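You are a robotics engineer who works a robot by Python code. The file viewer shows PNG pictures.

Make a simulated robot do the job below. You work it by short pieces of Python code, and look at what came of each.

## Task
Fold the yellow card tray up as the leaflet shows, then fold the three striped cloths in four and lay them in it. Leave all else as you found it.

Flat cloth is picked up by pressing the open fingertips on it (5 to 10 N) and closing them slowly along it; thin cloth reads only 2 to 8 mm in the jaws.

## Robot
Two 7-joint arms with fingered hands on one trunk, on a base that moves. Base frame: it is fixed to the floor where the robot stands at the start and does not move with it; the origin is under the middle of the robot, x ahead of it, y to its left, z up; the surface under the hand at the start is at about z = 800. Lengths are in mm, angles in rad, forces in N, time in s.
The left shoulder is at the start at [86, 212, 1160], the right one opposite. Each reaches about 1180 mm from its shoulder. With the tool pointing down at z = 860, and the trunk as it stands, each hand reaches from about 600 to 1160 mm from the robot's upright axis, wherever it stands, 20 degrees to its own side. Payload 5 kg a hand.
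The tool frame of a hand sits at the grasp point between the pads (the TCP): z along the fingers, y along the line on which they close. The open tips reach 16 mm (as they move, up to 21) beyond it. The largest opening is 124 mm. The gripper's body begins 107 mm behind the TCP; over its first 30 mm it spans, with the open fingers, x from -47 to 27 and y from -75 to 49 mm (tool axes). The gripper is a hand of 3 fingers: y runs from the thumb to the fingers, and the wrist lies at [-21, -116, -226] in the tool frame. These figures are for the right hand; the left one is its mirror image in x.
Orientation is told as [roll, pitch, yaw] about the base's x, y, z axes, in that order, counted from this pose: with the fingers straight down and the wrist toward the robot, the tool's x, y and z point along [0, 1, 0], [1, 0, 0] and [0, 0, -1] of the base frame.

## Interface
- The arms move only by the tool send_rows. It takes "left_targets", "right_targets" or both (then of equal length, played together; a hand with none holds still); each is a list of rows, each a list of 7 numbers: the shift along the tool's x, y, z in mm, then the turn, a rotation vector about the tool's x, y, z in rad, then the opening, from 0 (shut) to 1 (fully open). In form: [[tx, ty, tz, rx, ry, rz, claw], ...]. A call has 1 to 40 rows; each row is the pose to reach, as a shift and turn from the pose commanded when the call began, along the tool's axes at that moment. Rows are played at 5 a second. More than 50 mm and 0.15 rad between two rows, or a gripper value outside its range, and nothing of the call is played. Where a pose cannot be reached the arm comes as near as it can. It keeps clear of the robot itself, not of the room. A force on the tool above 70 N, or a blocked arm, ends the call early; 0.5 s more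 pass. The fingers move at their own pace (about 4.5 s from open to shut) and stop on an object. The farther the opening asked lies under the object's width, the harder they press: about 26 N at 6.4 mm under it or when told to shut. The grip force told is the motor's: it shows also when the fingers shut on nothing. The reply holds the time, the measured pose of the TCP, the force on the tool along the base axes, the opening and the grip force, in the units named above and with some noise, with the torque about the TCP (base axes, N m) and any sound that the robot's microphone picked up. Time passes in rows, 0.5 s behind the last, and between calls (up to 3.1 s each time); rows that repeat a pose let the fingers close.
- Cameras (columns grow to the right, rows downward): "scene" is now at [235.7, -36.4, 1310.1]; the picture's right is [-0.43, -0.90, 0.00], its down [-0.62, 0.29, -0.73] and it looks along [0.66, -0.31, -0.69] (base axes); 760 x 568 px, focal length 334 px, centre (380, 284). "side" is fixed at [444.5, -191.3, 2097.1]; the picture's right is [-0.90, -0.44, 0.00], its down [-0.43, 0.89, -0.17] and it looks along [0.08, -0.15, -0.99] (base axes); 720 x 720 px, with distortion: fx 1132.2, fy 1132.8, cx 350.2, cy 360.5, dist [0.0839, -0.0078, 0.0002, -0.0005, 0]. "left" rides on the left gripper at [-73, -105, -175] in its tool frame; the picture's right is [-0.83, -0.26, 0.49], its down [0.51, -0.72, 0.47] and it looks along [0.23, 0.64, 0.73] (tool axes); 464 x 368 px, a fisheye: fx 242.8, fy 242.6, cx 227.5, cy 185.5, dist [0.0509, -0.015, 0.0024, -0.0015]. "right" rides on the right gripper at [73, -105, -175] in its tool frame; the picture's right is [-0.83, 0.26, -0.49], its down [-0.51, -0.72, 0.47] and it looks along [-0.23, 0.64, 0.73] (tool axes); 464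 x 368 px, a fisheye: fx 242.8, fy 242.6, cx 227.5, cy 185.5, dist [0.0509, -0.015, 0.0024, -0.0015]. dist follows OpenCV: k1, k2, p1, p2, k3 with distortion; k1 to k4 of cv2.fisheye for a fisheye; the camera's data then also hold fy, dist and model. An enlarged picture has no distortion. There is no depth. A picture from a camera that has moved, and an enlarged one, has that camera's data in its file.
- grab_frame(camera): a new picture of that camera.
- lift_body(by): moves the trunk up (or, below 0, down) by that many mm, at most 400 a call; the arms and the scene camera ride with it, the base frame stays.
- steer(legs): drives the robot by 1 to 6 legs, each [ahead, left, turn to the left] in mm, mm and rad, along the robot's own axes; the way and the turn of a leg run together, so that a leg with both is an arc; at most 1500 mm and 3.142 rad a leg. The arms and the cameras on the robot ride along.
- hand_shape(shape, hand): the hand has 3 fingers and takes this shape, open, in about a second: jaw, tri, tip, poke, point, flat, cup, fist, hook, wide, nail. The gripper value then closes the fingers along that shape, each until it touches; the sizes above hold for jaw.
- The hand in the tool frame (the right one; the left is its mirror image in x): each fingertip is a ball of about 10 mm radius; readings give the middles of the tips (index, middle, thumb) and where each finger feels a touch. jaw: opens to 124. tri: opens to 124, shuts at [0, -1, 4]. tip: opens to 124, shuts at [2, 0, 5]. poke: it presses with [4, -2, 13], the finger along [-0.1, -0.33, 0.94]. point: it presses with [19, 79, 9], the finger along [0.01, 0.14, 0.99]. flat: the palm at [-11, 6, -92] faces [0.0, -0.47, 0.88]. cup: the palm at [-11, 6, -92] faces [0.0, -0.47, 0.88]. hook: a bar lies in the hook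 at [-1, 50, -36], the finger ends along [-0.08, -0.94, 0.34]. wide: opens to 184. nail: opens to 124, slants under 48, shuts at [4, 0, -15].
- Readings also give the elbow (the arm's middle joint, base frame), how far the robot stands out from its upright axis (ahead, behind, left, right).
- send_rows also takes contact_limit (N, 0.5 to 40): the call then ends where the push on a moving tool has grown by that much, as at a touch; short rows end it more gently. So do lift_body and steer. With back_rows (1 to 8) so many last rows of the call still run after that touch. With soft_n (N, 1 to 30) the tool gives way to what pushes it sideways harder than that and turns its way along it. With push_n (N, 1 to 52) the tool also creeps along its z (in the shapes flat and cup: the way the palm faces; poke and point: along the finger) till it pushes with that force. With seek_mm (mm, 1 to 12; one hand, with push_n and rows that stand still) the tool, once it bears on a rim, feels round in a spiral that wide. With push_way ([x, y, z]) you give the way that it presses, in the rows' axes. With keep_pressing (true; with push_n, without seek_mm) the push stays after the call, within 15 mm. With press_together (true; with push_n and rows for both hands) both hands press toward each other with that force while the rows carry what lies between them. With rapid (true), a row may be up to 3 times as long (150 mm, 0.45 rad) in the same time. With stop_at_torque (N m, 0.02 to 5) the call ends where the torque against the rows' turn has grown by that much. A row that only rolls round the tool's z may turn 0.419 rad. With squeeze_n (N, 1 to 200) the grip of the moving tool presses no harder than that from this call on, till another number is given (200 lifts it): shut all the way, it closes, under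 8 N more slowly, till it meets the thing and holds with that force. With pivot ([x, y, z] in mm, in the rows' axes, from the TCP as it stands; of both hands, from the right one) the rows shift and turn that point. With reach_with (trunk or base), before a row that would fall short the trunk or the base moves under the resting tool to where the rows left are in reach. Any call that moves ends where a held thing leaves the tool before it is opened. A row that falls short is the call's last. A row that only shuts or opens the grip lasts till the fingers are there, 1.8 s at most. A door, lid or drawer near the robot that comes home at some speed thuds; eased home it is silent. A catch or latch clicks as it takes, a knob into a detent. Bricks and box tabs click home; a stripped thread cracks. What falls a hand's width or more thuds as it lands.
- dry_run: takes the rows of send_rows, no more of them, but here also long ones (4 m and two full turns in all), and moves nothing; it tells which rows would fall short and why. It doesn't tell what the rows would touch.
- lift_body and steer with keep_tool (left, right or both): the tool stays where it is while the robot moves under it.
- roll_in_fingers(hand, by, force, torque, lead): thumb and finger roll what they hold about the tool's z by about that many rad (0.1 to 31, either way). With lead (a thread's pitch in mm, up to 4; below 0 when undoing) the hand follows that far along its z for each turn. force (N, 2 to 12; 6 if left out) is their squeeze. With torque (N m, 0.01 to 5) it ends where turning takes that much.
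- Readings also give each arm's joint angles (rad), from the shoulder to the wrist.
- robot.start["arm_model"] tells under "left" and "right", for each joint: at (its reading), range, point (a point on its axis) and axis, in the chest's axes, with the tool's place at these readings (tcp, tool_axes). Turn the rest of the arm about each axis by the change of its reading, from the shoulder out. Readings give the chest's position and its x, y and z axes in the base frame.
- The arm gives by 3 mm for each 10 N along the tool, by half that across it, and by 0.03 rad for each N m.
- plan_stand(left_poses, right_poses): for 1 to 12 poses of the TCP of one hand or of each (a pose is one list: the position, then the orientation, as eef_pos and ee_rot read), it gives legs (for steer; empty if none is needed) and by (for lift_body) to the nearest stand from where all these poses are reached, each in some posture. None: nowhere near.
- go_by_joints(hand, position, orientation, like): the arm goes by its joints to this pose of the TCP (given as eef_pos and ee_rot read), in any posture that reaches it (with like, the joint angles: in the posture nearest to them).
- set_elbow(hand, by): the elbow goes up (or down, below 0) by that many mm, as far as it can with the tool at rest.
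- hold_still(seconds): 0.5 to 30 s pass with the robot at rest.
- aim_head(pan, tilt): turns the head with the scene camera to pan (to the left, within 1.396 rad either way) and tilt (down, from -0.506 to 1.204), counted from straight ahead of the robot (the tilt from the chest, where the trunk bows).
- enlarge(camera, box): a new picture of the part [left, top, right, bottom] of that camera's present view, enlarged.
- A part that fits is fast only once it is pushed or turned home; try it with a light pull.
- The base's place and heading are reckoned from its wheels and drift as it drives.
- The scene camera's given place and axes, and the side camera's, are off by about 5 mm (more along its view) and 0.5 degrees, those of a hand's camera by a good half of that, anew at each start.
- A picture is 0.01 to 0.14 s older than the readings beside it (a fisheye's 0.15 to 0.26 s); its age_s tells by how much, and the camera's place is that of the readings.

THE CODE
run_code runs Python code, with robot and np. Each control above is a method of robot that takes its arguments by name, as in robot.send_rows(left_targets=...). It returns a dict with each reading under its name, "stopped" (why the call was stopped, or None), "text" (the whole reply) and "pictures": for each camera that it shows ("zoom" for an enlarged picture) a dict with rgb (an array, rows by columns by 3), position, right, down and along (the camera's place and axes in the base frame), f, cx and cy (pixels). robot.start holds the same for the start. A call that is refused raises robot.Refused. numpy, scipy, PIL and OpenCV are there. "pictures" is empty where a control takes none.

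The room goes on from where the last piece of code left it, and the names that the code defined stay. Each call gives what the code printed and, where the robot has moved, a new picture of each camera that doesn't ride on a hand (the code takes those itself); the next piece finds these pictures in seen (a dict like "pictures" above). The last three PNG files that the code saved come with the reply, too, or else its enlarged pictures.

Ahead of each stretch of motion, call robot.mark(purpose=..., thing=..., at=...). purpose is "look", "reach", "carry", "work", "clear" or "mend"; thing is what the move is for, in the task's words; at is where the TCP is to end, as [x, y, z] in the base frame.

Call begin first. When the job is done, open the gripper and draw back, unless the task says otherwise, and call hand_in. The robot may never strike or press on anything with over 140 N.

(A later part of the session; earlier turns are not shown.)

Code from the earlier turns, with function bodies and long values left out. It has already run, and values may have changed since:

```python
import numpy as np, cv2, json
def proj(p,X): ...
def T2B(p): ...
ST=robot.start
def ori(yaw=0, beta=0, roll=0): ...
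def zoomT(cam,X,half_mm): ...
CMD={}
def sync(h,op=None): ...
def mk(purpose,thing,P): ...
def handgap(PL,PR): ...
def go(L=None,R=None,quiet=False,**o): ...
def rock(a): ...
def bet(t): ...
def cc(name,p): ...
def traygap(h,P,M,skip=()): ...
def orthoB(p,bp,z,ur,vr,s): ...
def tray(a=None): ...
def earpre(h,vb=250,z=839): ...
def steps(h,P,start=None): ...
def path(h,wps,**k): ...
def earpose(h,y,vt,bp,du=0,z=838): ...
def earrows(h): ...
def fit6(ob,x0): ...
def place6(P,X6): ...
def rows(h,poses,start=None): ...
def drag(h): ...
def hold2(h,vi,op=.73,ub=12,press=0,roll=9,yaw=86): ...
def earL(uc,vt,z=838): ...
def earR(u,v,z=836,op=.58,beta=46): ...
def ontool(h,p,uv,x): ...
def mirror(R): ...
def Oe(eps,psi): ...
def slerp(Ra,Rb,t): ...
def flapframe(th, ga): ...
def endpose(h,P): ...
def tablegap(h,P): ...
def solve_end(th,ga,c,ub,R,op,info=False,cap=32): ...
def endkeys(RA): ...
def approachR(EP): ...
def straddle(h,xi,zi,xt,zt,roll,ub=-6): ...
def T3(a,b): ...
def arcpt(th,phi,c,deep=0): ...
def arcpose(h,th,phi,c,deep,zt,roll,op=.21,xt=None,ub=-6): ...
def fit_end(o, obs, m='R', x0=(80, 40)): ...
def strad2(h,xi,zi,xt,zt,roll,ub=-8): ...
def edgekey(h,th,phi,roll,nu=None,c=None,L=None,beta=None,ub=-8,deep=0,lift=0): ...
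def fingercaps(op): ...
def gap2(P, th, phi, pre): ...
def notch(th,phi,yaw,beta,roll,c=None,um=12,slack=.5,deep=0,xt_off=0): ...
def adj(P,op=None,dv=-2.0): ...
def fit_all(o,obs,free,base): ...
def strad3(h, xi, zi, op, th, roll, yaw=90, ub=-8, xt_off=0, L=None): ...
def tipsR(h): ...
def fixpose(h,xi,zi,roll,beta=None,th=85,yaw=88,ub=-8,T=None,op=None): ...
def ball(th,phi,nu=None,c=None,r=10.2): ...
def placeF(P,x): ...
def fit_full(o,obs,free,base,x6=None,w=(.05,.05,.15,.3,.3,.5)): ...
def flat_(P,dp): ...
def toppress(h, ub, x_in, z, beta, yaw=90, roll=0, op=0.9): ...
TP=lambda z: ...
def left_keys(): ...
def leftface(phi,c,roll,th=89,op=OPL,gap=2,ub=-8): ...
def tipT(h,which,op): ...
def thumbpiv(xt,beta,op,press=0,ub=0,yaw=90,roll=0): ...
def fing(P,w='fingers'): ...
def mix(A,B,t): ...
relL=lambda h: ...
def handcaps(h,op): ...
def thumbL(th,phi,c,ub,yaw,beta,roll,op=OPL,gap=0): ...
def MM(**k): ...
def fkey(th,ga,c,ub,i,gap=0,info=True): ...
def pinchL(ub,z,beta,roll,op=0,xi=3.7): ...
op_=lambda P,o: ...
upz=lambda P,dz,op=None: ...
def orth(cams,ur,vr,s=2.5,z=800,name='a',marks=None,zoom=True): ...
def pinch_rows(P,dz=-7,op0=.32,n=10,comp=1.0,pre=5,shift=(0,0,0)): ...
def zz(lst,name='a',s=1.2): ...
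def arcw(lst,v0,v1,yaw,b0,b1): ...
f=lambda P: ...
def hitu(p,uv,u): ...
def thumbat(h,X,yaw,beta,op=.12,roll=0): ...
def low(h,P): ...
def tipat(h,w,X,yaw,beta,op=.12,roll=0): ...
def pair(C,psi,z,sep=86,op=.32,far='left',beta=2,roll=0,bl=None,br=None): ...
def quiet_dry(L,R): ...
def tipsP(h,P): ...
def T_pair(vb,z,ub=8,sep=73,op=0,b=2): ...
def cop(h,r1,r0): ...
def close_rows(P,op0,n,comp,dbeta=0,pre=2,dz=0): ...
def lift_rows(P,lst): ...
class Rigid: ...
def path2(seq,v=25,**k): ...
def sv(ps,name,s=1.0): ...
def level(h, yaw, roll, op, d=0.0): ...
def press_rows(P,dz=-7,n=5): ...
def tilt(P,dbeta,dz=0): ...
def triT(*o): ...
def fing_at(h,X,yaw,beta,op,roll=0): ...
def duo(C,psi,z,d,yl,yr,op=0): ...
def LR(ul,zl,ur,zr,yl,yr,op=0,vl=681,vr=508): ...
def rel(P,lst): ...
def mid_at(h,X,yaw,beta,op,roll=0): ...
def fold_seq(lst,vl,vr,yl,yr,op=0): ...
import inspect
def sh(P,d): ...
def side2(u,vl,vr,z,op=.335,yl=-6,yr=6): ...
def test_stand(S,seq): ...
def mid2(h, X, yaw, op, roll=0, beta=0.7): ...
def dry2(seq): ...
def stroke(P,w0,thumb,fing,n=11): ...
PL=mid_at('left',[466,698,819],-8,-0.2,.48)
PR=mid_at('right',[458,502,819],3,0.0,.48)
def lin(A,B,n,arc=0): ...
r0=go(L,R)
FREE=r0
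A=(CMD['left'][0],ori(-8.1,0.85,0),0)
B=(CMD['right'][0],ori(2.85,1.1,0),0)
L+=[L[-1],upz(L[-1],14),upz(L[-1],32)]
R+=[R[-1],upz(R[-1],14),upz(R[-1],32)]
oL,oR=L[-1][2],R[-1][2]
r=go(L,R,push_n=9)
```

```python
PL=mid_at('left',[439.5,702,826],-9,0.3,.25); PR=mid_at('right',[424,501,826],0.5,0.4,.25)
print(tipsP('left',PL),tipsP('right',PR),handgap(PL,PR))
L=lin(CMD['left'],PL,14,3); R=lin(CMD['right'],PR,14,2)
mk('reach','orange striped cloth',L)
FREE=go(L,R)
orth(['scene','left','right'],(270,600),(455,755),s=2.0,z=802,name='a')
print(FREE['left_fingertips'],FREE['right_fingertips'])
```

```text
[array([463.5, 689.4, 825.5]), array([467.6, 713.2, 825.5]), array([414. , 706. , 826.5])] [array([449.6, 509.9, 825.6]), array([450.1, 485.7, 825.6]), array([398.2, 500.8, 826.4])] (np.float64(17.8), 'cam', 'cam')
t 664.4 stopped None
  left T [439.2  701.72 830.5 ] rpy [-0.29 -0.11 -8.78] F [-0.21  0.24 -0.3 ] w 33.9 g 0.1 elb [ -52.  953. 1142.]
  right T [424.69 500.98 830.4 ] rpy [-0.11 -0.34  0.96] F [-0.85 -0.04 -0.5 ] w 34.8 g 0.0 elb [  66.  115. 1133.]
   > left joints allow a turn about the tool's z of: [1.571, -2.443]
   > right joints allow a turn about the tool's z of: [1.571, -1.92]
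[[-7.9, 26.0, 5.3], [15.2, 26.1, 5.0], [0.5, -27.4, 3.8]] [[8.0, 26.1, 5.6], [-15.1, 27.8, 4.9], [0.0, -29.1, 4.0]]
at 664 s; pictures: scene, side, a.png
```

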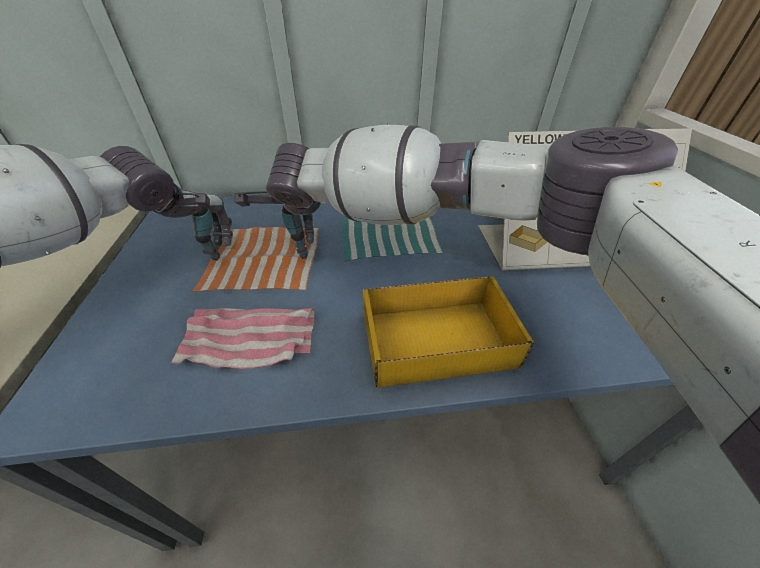

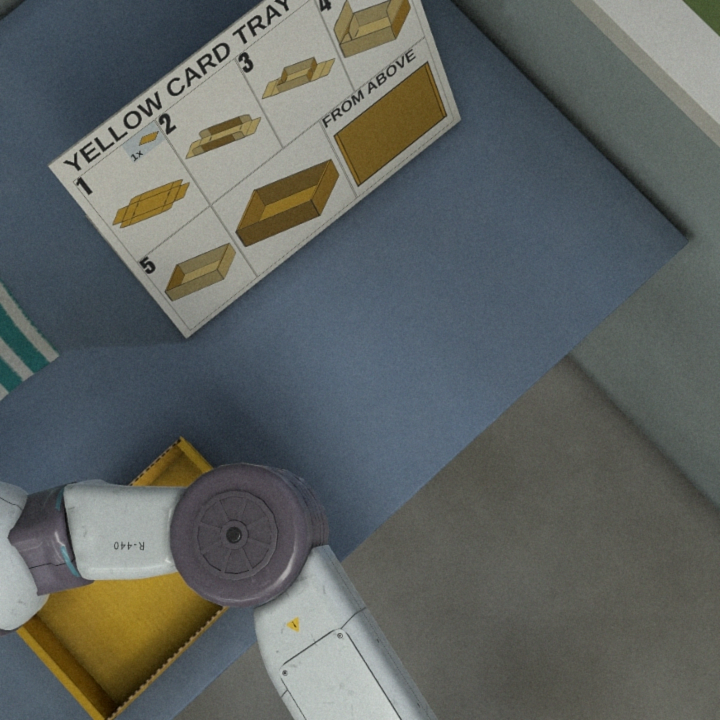

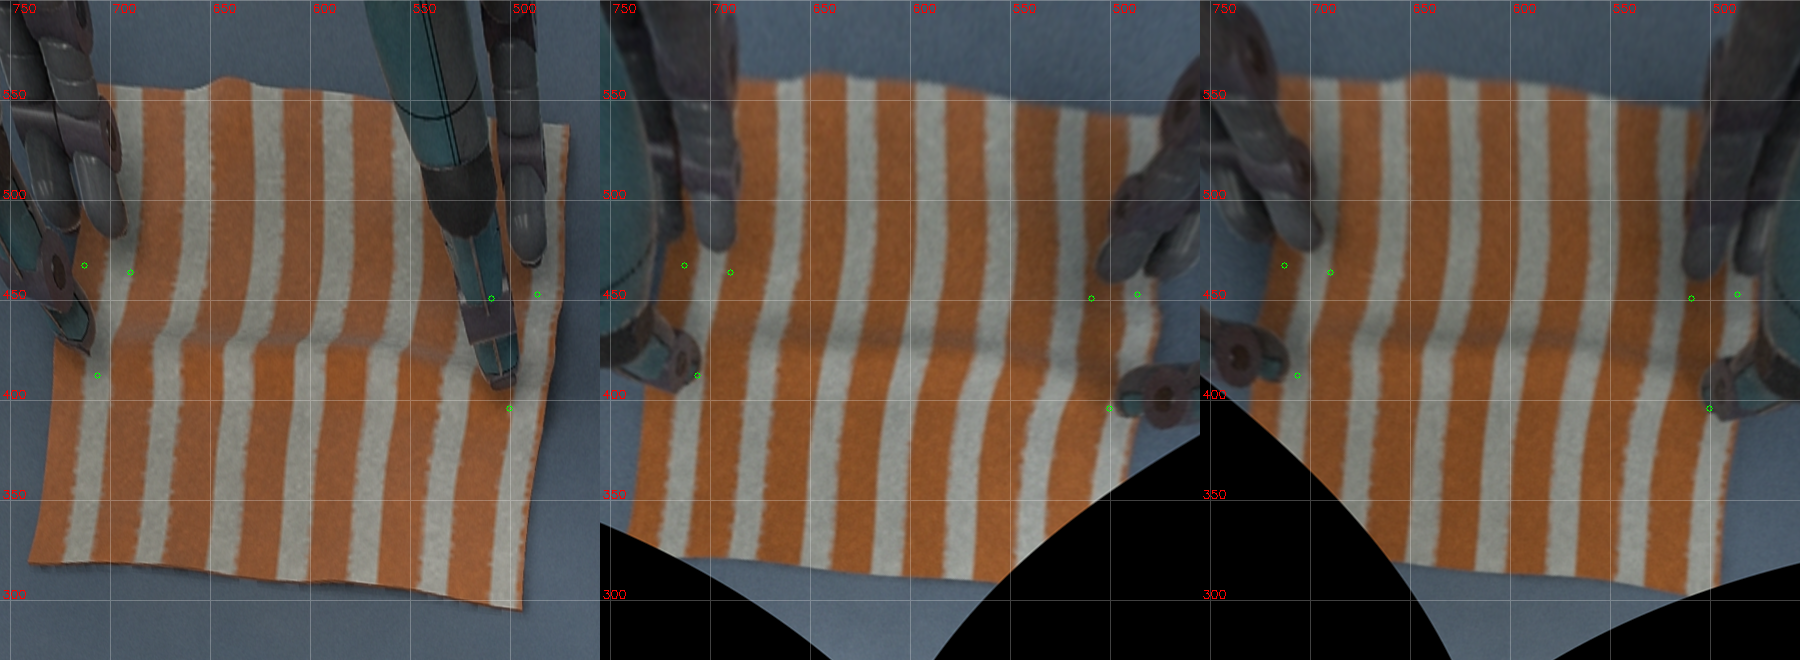

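```python
def pinch2(P,z1,op0,n=7):
    p,R,_=P; p1=np.array([p[0],p[1],z1])
    out=[(p+(p1-p)*.45,R,op0),(p+(p1-p)*.8,R,op0),(p1,R,op0),(p1,R,op0)]
    out+=[(p1,R,op0*(1-i/n)) for i in range(1,n+1)]+[(p1,R,0)]*2
    return out
L=pinch2(CMD['left'],814.5,.22); R=pinch2(CMD['right'],814.5,.22)
mk('work','orange striped cloth',L)
r=go(L,R,push_n=7)
CMD['left']=op_(CMD['left'],0); CMD['right']=op_(CMD['right'],0)
orth(['scene','left','right'],(270,600),(455,755),s=2.0,z=801,name='a')
zz([('scene',[432,600,815],160),('scene',[424,488,810],40),('scene',[439,715,810],40)],'b',0.8)
```

```text
t 668.5 stopped None
  left T [438.84 699.5  813.4 ] rpy [ 0.11 -0.57 -9.24] F [-1.43 -1.48  8.  ] w 2.3 g 25.7 elb [ -50.  951. 1131.]
  right T [425.36 500.18 812.8 ] rpy [ 0.11 -0.63  0.33] F [-0.3  -0.56  7.7 ] w 2.3 g 25.8 elb [  65.  117. 1119.]
   > left_mean force: [0.2, 0.23, 6.88]
   > right_mean force: [-0.62, 0.26, 6.82]
   > left joints allow a turn about the tool's z of: [1.571, -2.443]
   > right joints allow a turn about the tool's z of: [1.571, -1.92]
at 669 s; pictures: scene, side, a.png, b.png
```

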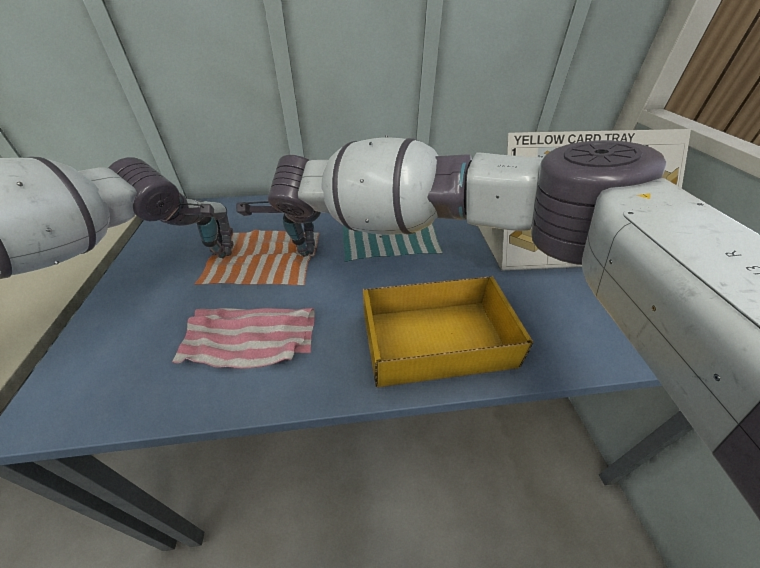

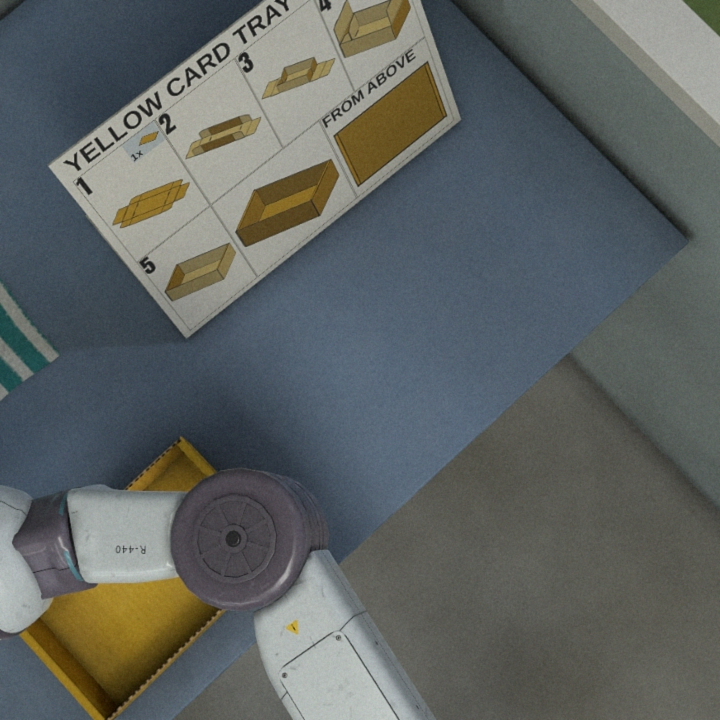

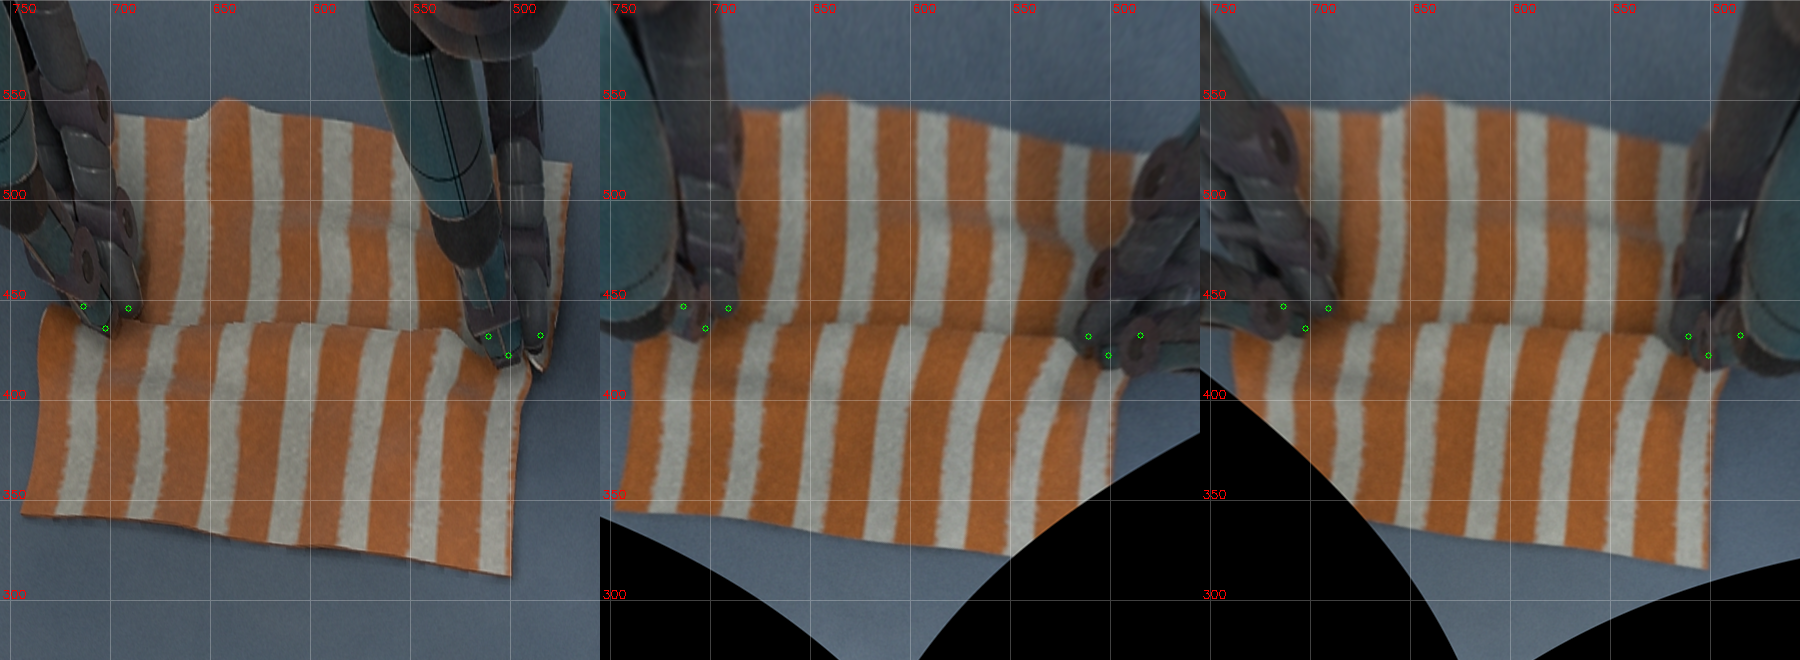

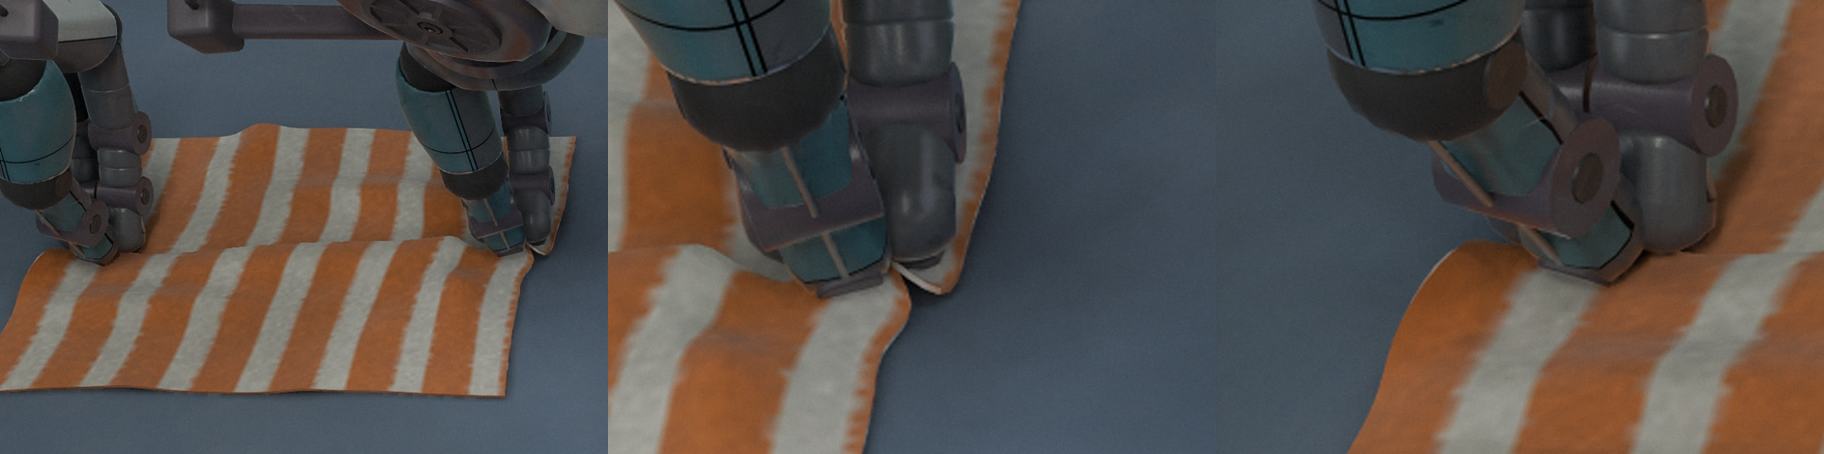

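```python
zz([('left',[439,700,810],28),('right',[439,700,810],28),('left',[425,500,810],28),('right',[425,500,810],28)],'a',1.0)
zz([('scene',[424,492,810],22),('scene',[439,706,810],22)],'b',1.15)
print([l for l in ST['text'].split('\n') if 'tips' in l or 'touch' in l])
```

```text
['left_fingertips: [[-7.5, 8.3, 4.2], [14.7, 5.8, 2.0], [2.2, -3.3, 0.4]]', 'right_fingertips: [[10.5, 6.6, 4.6], [-15.5, 6.9, 2.0], [0.4, -3.3, -0.9]]']
at 669 s; pictures: a.png, b.png
```

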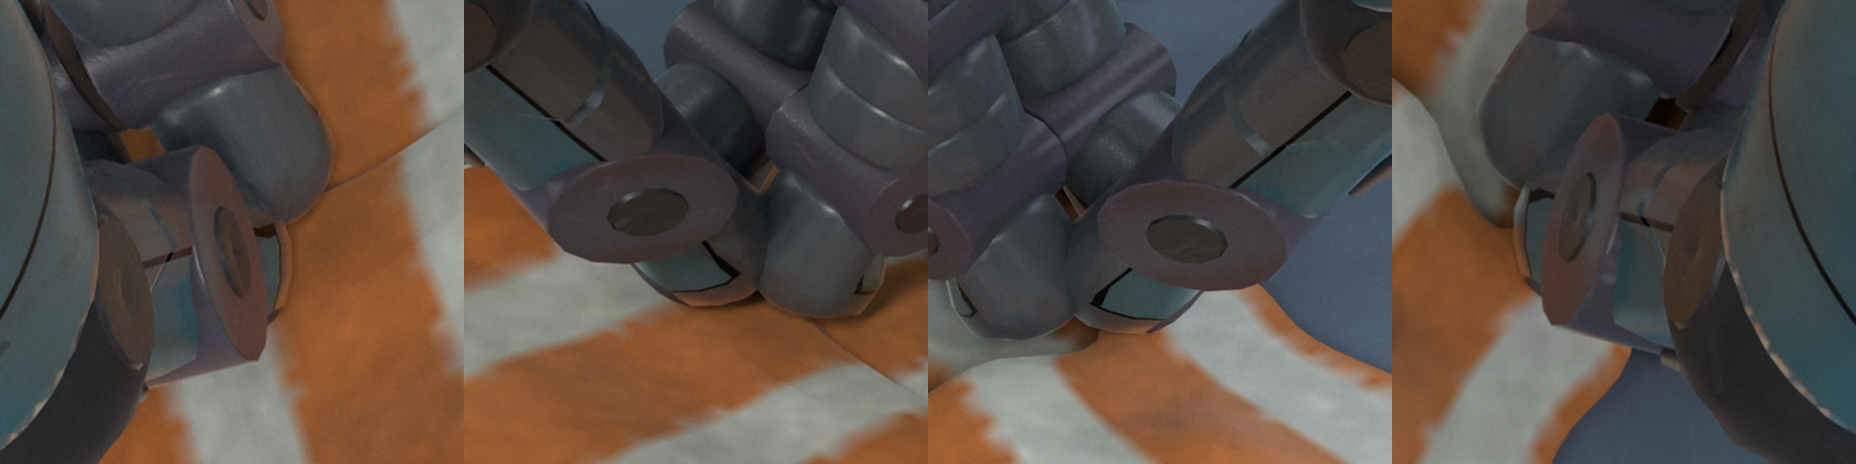

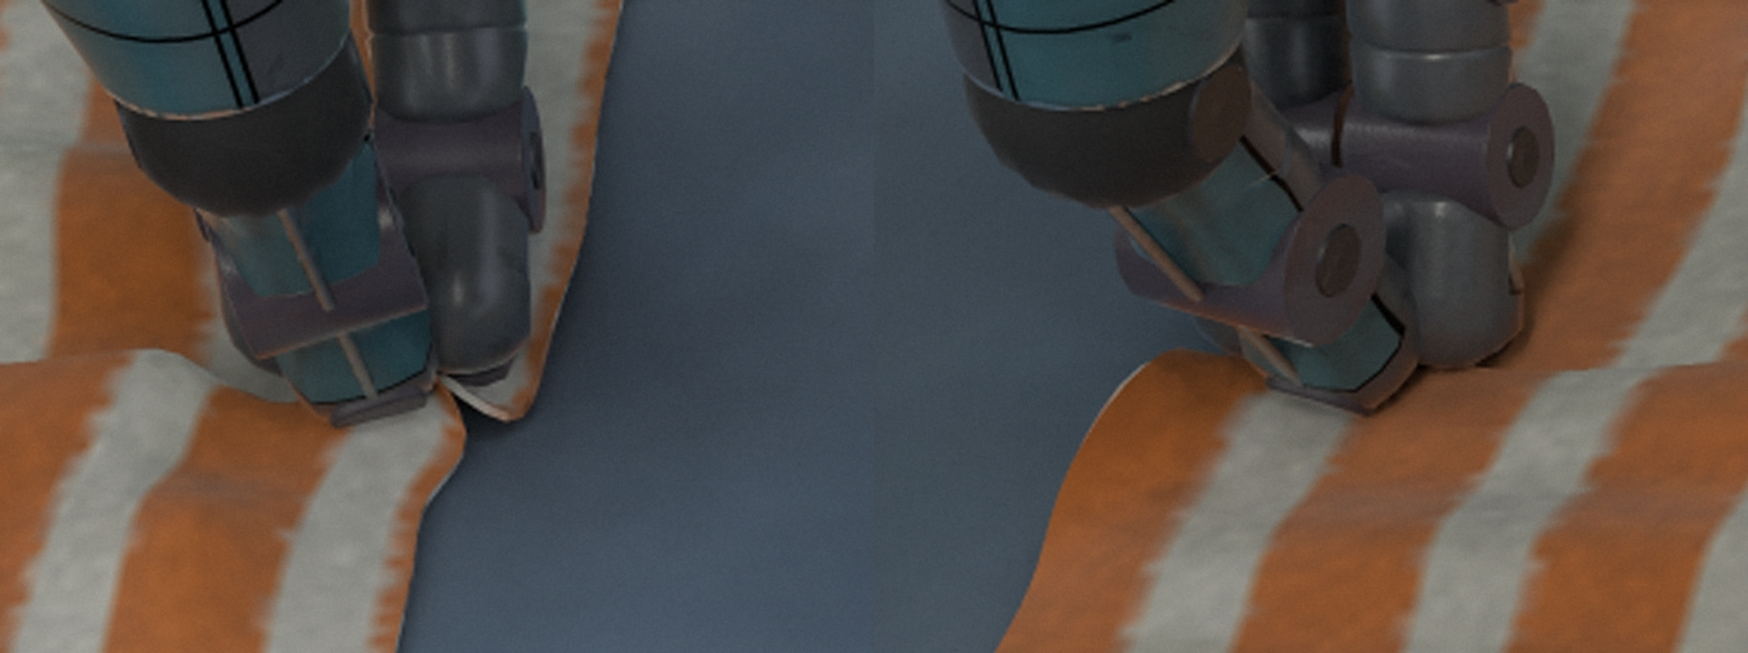

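```python
from scipy import ndimage as ndi
from PIL import Image, ImageDraw
def white(p):
    a=p['rgb'].astype(np.float32)+3; w=a.min(2)/a.max(2); return cv2.GaussianBlur(w,(0,0),0.8)
def samp(p,W,U,V,z):
    X=np.stack([U.ravel(),V.ravel(),np.broadcast_to(z,U.shape).ravel()],1); uv=proj(p,T2B(X)).astype(np.float32)
    return cv2.remap(W,uv[:,0].reshape(U.shape),uv[:,1].reshape(U.shape),cv2.INTER_LINEAR,borderValue=float('nan'))
def profile(v0,ur,cams=('left','right','scene'),hv=20,zr=(792,835),dv=None):
    us=np.arange(ur[0],ur[1],1.); U,V=np.meshgrid(us,np.arange(v0-hv,v0+hv,.5),indexing='ij')
    ps={c:zoomT(c,[np.mean(ur),v0,805],(ur[1]-ur[0])*.62) for c in cams}; Ws={c:white(ps[c]) for c in cams}
    zs=np.arange(zr[0],zr[1],.5); out={}
    S={c:np.array([samp(ps[c],Ws[c],U,V+(dv or {}).get(c,0),z) for z in zs]) for c in cams}
    for c in cams:
        a=S[c]-S[c].mean(2,keepdims=True); S[c]=a/(np.sqrt((a*a).mean(2,keepdims=True))+1e-3)
    import itertools
    for a,b in itertools.combinations(cams,2):
        out[a+'-'+b]=ndi.uniform_filter1d(np.nan_to_num((S[a]*S[b]).mean(2)),3,axis=1)
    return us,zs,out
def plotprof(lst,name,s=5):
    rows=[]
    for lab,(us,zs,out) in lst:
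        for k,C in out.items():
            im=np.clip((C[::-1]-.75)/.25,0,1)**2*255; im=cv2.resize(im.astype(np.uint8),(len(us)*s,int(len(zs)*s/2)),interpolation=cv2.INTER_LINEAR)
            im=cv2.cvtColor(im,cv2.COLOR_GRAY2RGB)//2
            zb=zs[C.argmax(0)]
            for i,z in enumerate(zb): cv2.circle(im,(i*s+s//2,int((zs[-1]-z)*s)),1,(0,255,0),-1)
            for u in range(int(us[0]//20+1)*20,int(us[-1]),20):
                x=int((u-us[0])*s); cv2.line(im,(x,0),(x,im.shape[0]),(90,90,160),1); cv2.putText(im,str(u),(x+2,12),0,.4,(255,80,80),1)
            for z in (800,810,820,830):
                y=int((zs[-1]-z)*s); cv2.line(im,(0,y),(im.shape[1],y),(90,90,160),1)
            cv2.putText(im,lab+' '+k,(5,30),0,.5,(255,255,0),1); rows.append(im)
    Image.fromarray(np.vstack(rows)).save(name+'.png')
pr=[('v600',profile(600,(315,555))),('v655',profile(655,(315,555)))]
plotprof(pr,'a')
```

```text
at 669 s; pictures: a.png
```

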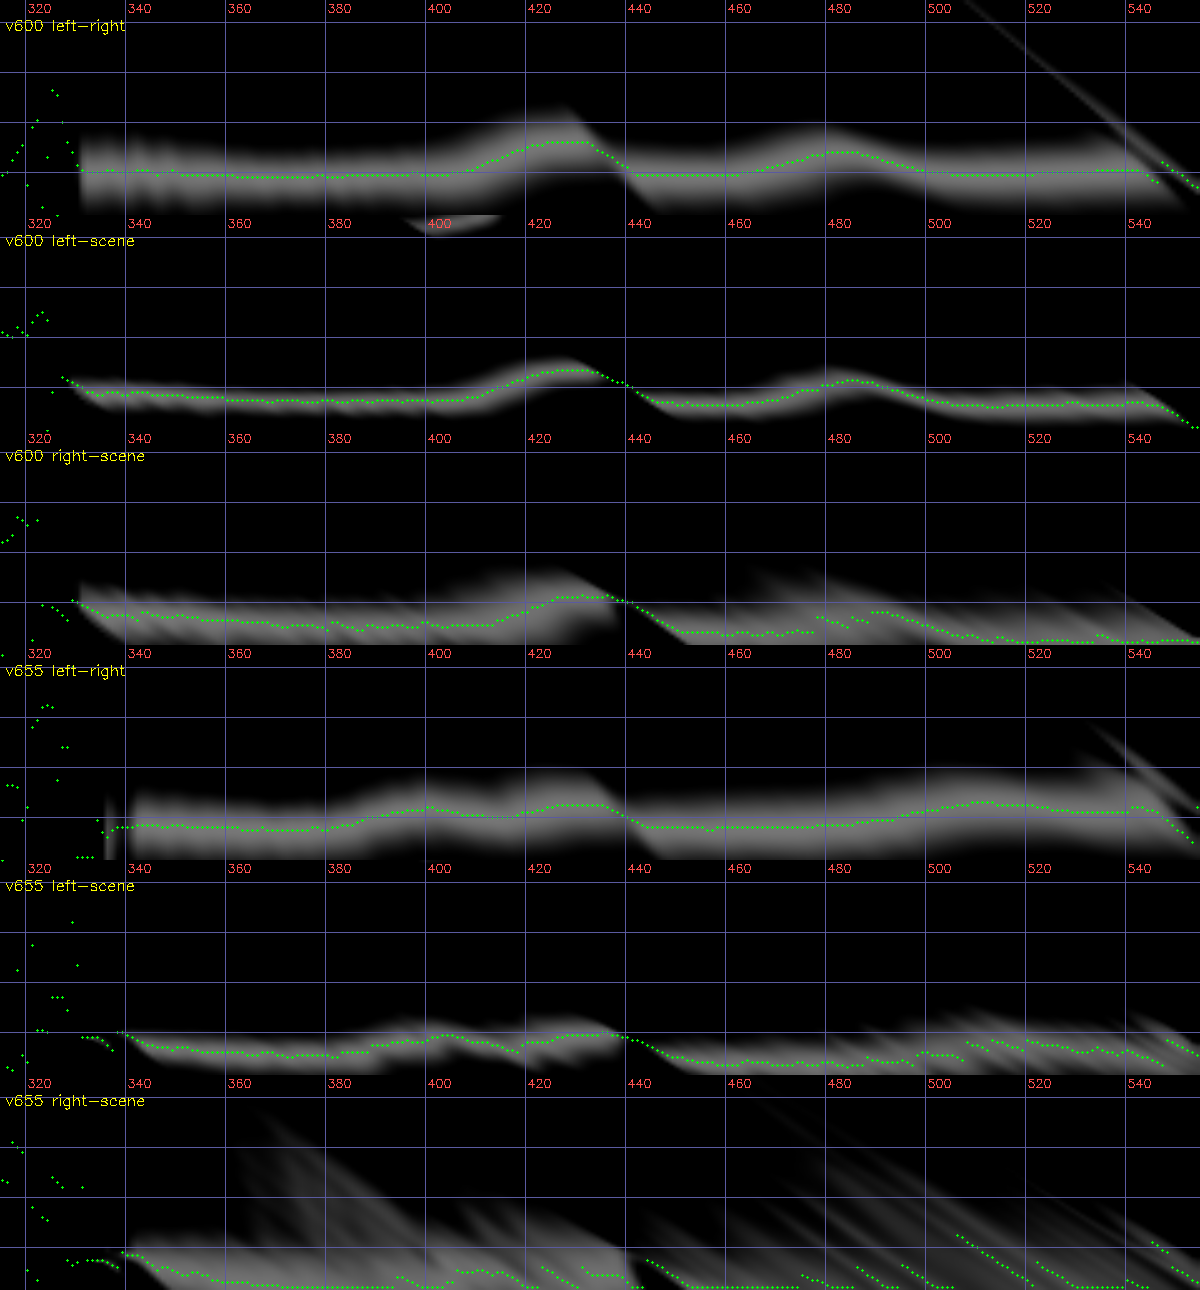

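```python
PL=mid_at('left',[444,702,822],-9,0.3,.285); PR=mid_at('right',[424.5,501,822],0.5,0.4,.285)
def hop(P0,P1,op):
    a=(P0[0]+[0,0,8],P1[1],0); b=(P0[0]+[0,0,15],P1[1],op*.15)
    return [a,b]+lin(b,(P1[0]+[0,0,2],P1[1],op),4)+[(P1[0]+[0,0,2],P1[1],op)]
L=hop(CMD['left'],PL,.285); R=hop(CMD['right'],PR,.285)
mk('mend','orange striped cloth',L)
FREE=go(L,R)
sync('left',.285); sync('right',.285)
print(FREE['left_fingertips'],FREE['right_fingertips'])
orth(['scene','left','right'],(270,600),(455,755),s=2.0,z=801,name='a')
zz([('scene',[432,600,815],160),('scene',[424,488,810],40),('scene',[439,715,810],40)],'b',0.8)
```

```text
t 671.1 stopped None
  left T [444.9  704.16 823.2 ] rpy [ 0.11 -0.11 -8.78] F [-0.3  0.2 -0.2] w 33.9 g 0.1 elb [ -48.  950. 1135.]
  right T [424.65 501.84 822.9 ] rpy [-0.11 -0.4   0.96] F [-0.95 -0.08 -0.7 ] w 34.8 g 0.0 elb [  65.  116. 1124.]
   > left joints allow a turn about the tool's z of: [1.571, -2.443]
   > right joints allow a turn about the tool's z of: [1.571, -1.92]
[[-9.4, 27.3, 5.9], [14.9, 26.8, 3.9], [-0.3, -28.1, 4.1]] [[9.3, 27.1, 4.7], [-15.9, 26.9, 3.6], [0.5, -28.3, 2.3]]
at 671 s; pictures: scene, side, a.png, b.png
```

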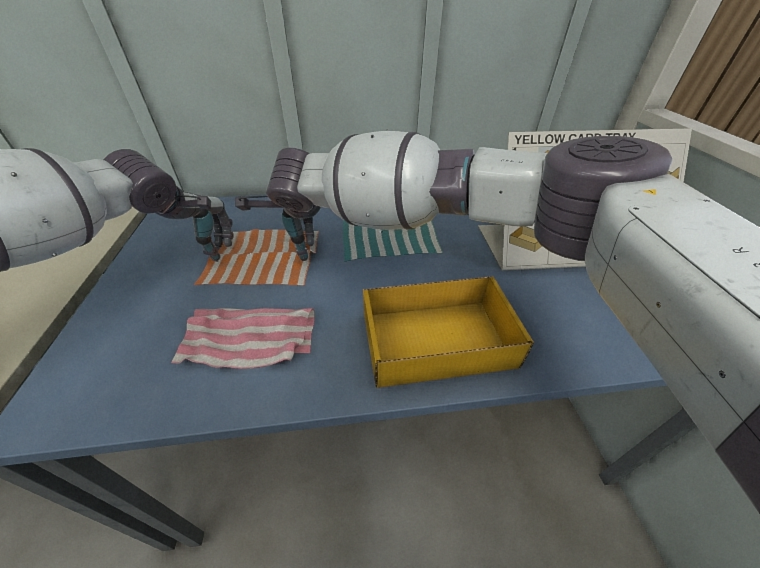

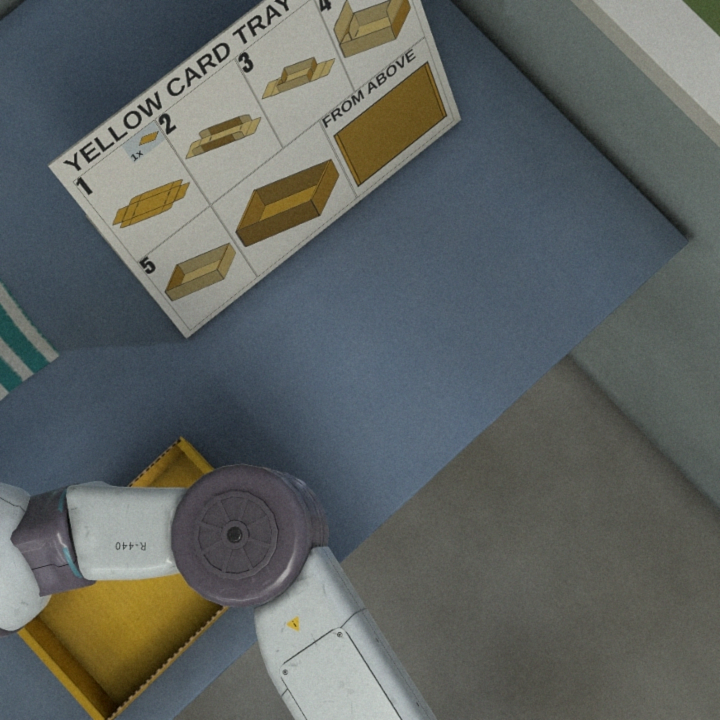

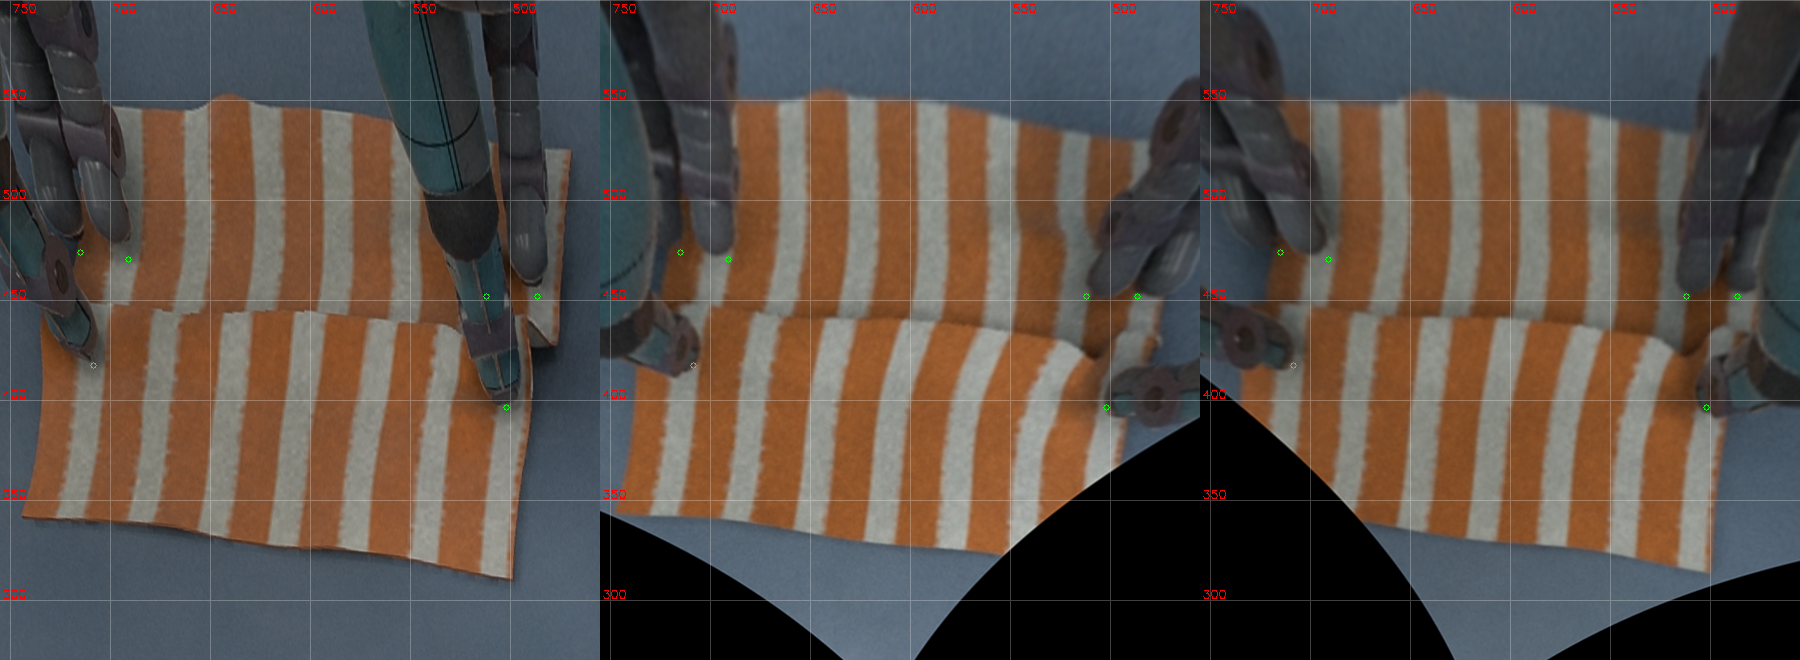

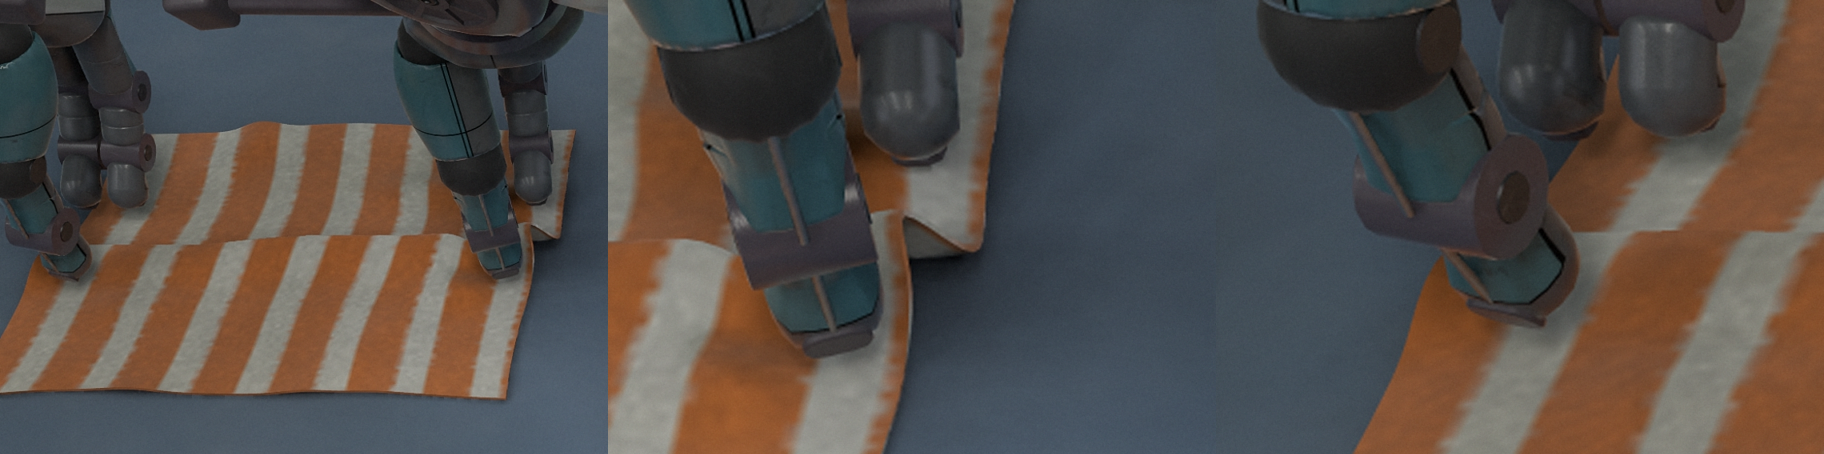

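```python
def pinch3(P,z1,op0,n=9):
    p,R,_=P; p1=np.array([p[0],p[1],z1])
    out=[(p+(p1-p)*.65,R,op0),(p1,R,op0),(p1,R,op0)]
    out+=[(p1,R,op0*(1-i/n)) for i in range(1,n+1)]+[(p1,R,0)]*2
    return out
L=pinch3(CMD['left'],814.5,.285); R=pinch3(CMD['right'],814.5,.285)
mk('work','orange striped cloth',L)
r=go(L,R,push_n=7)
CMD['left']=op_(CMD['left'],0); CMD['right']=op_(CMD['right'],0)
print(r['left_fingertips'],r['right_fingertips'])
orth(['scene','left','right'],(270,600),(455,755),s=2.0,z=801,name='a')
zz([('scene',[432,600,815],160),('scene',[424,488,810],40),('scene',[439,715,810],40)],'b',0.8)
```

```text
t 676.4 stopped None
  left T [445.02 703.88 813.3 ] rpy [ 0.   -0.52 -8.78] F [0.42 1.05 7.1 ] w 4.6 g 26.1 elb [ -48.  949. 1127.]
  right T [424.69 502.51 813.6 ] rpy [ 0.   -0.8   0.96] F [-0.51  0.43  7.3 ] w 7.8 g 26.3 elb [  65.  117. 1116.]
   > left_mean force: [-0.09, 0.03, 6.89]
   > right_mean force: [-0.54, 0.43, 7.06]
   > left joints allow a turn about the tool's z of: [1.571, -2.443]
   > right joints allow a turn about the tool's z of: [1.571, -1.92]
[[-10.2, 9.1, 2.9], [15.0, 5.7, 1.9], [-0.4, -1.1, -0.3]] [[7.7, 12.6, 4.5], [-15.3, 12.2, 2.9], [1.5, -7.8, 1.6]]
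at 676 s; pictures: scene, side, a.png, b.png
```

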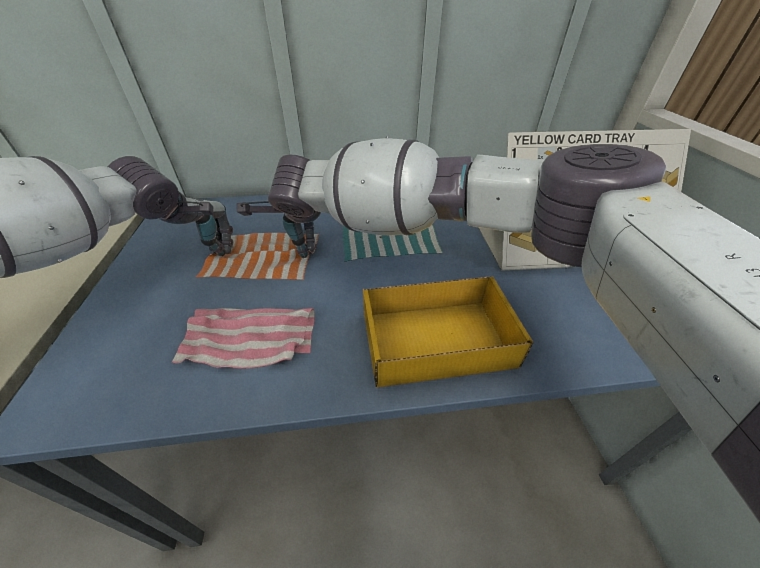

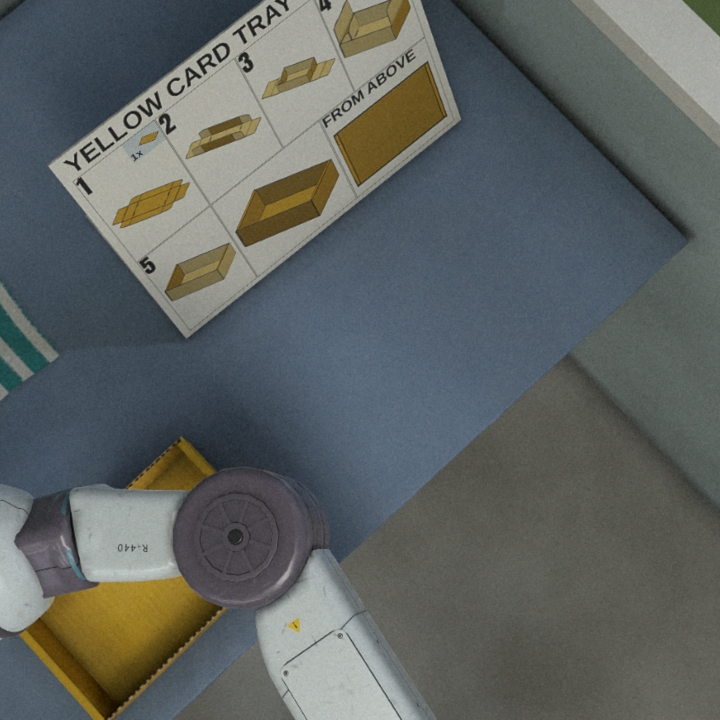

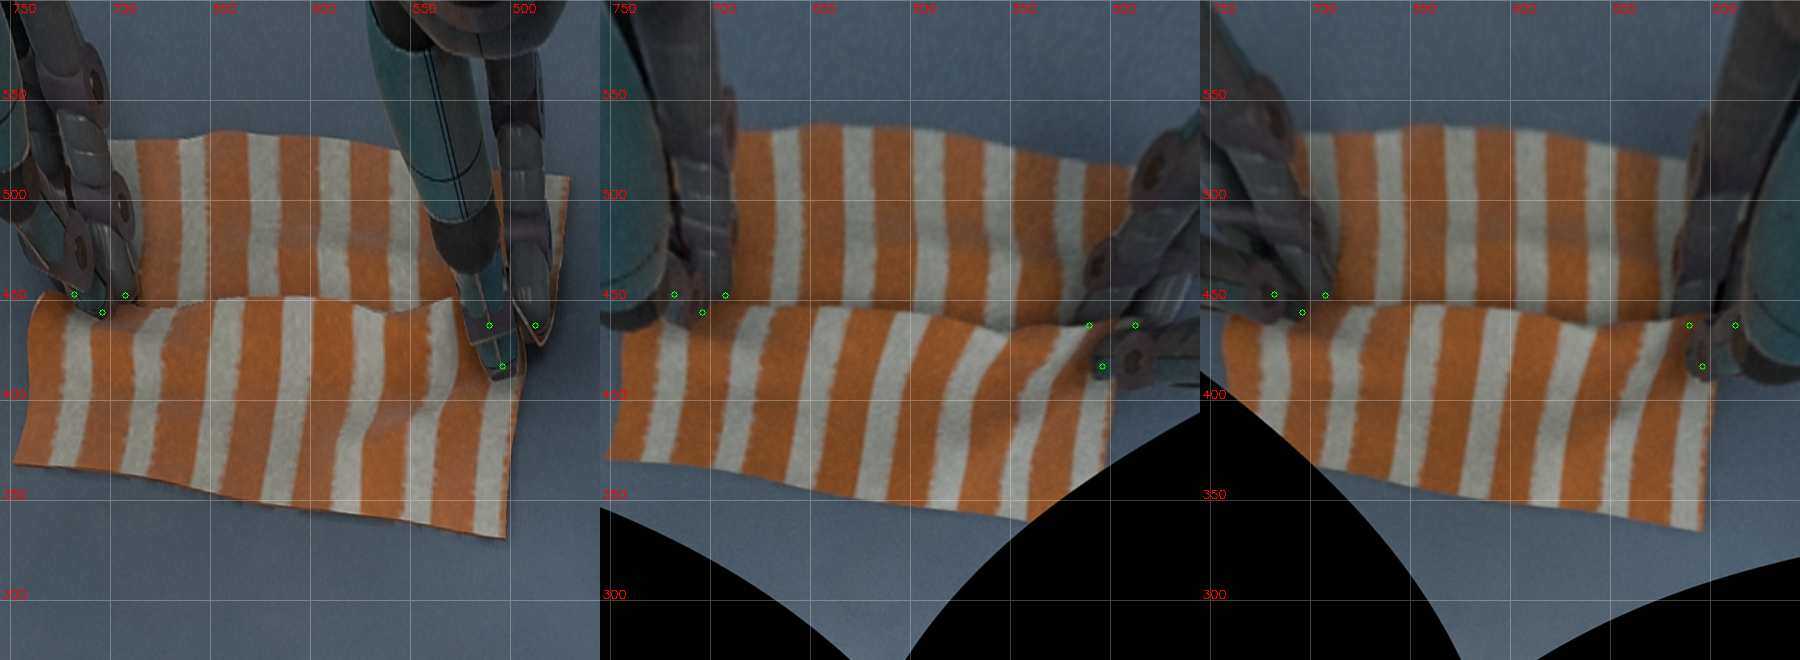

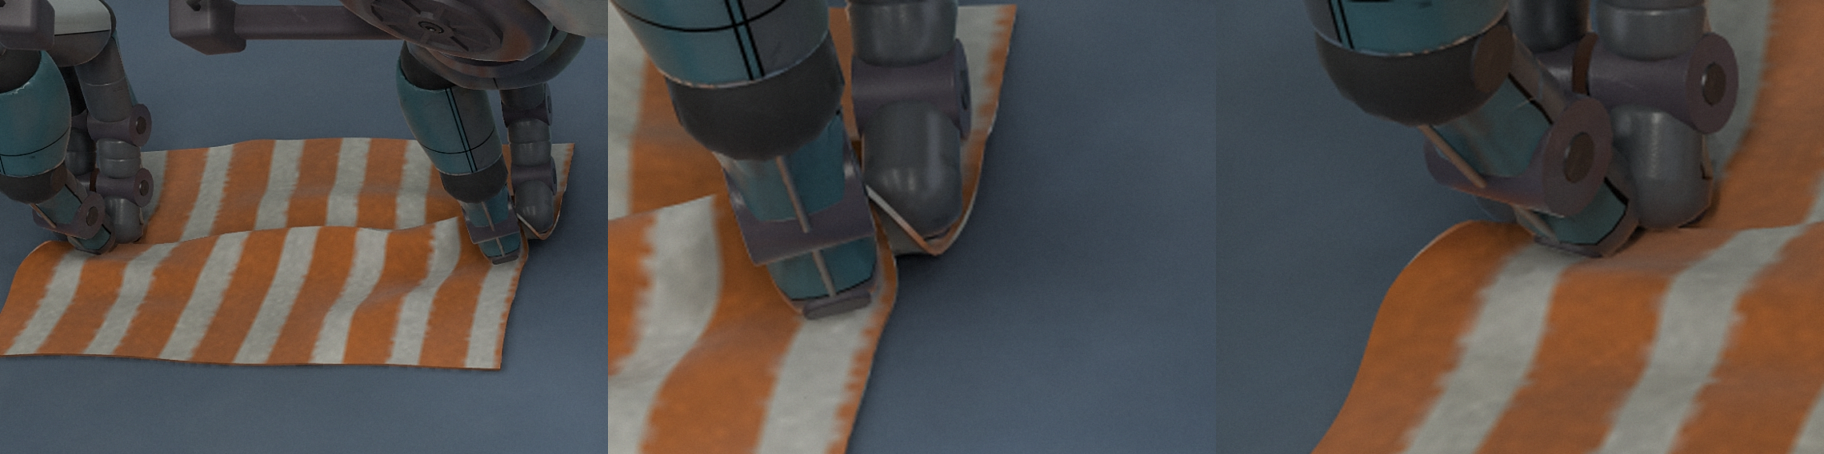

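```python
zz([('left',[445,700,808],35),('right',[445,700,808],35),('right',[440,660,808],50),('left',[440,640,808],50)],'a',1.0)
zz([('scene',[440,720,808],25),('scene',[440,660,808],50)],'b',1.15)
plotprof([('v600',profile(600,(335,545),cams=('left','right'))),('v635',profile(635,(335,545),cams=('left','right'))),('v665',profile(665,(335,545),cams=('left','right'))),('v560',profile(560,(335,545),cams=('left','right')))],'c')
```

```text
at 676 s; pictures: a.png, b.png, c.png
```

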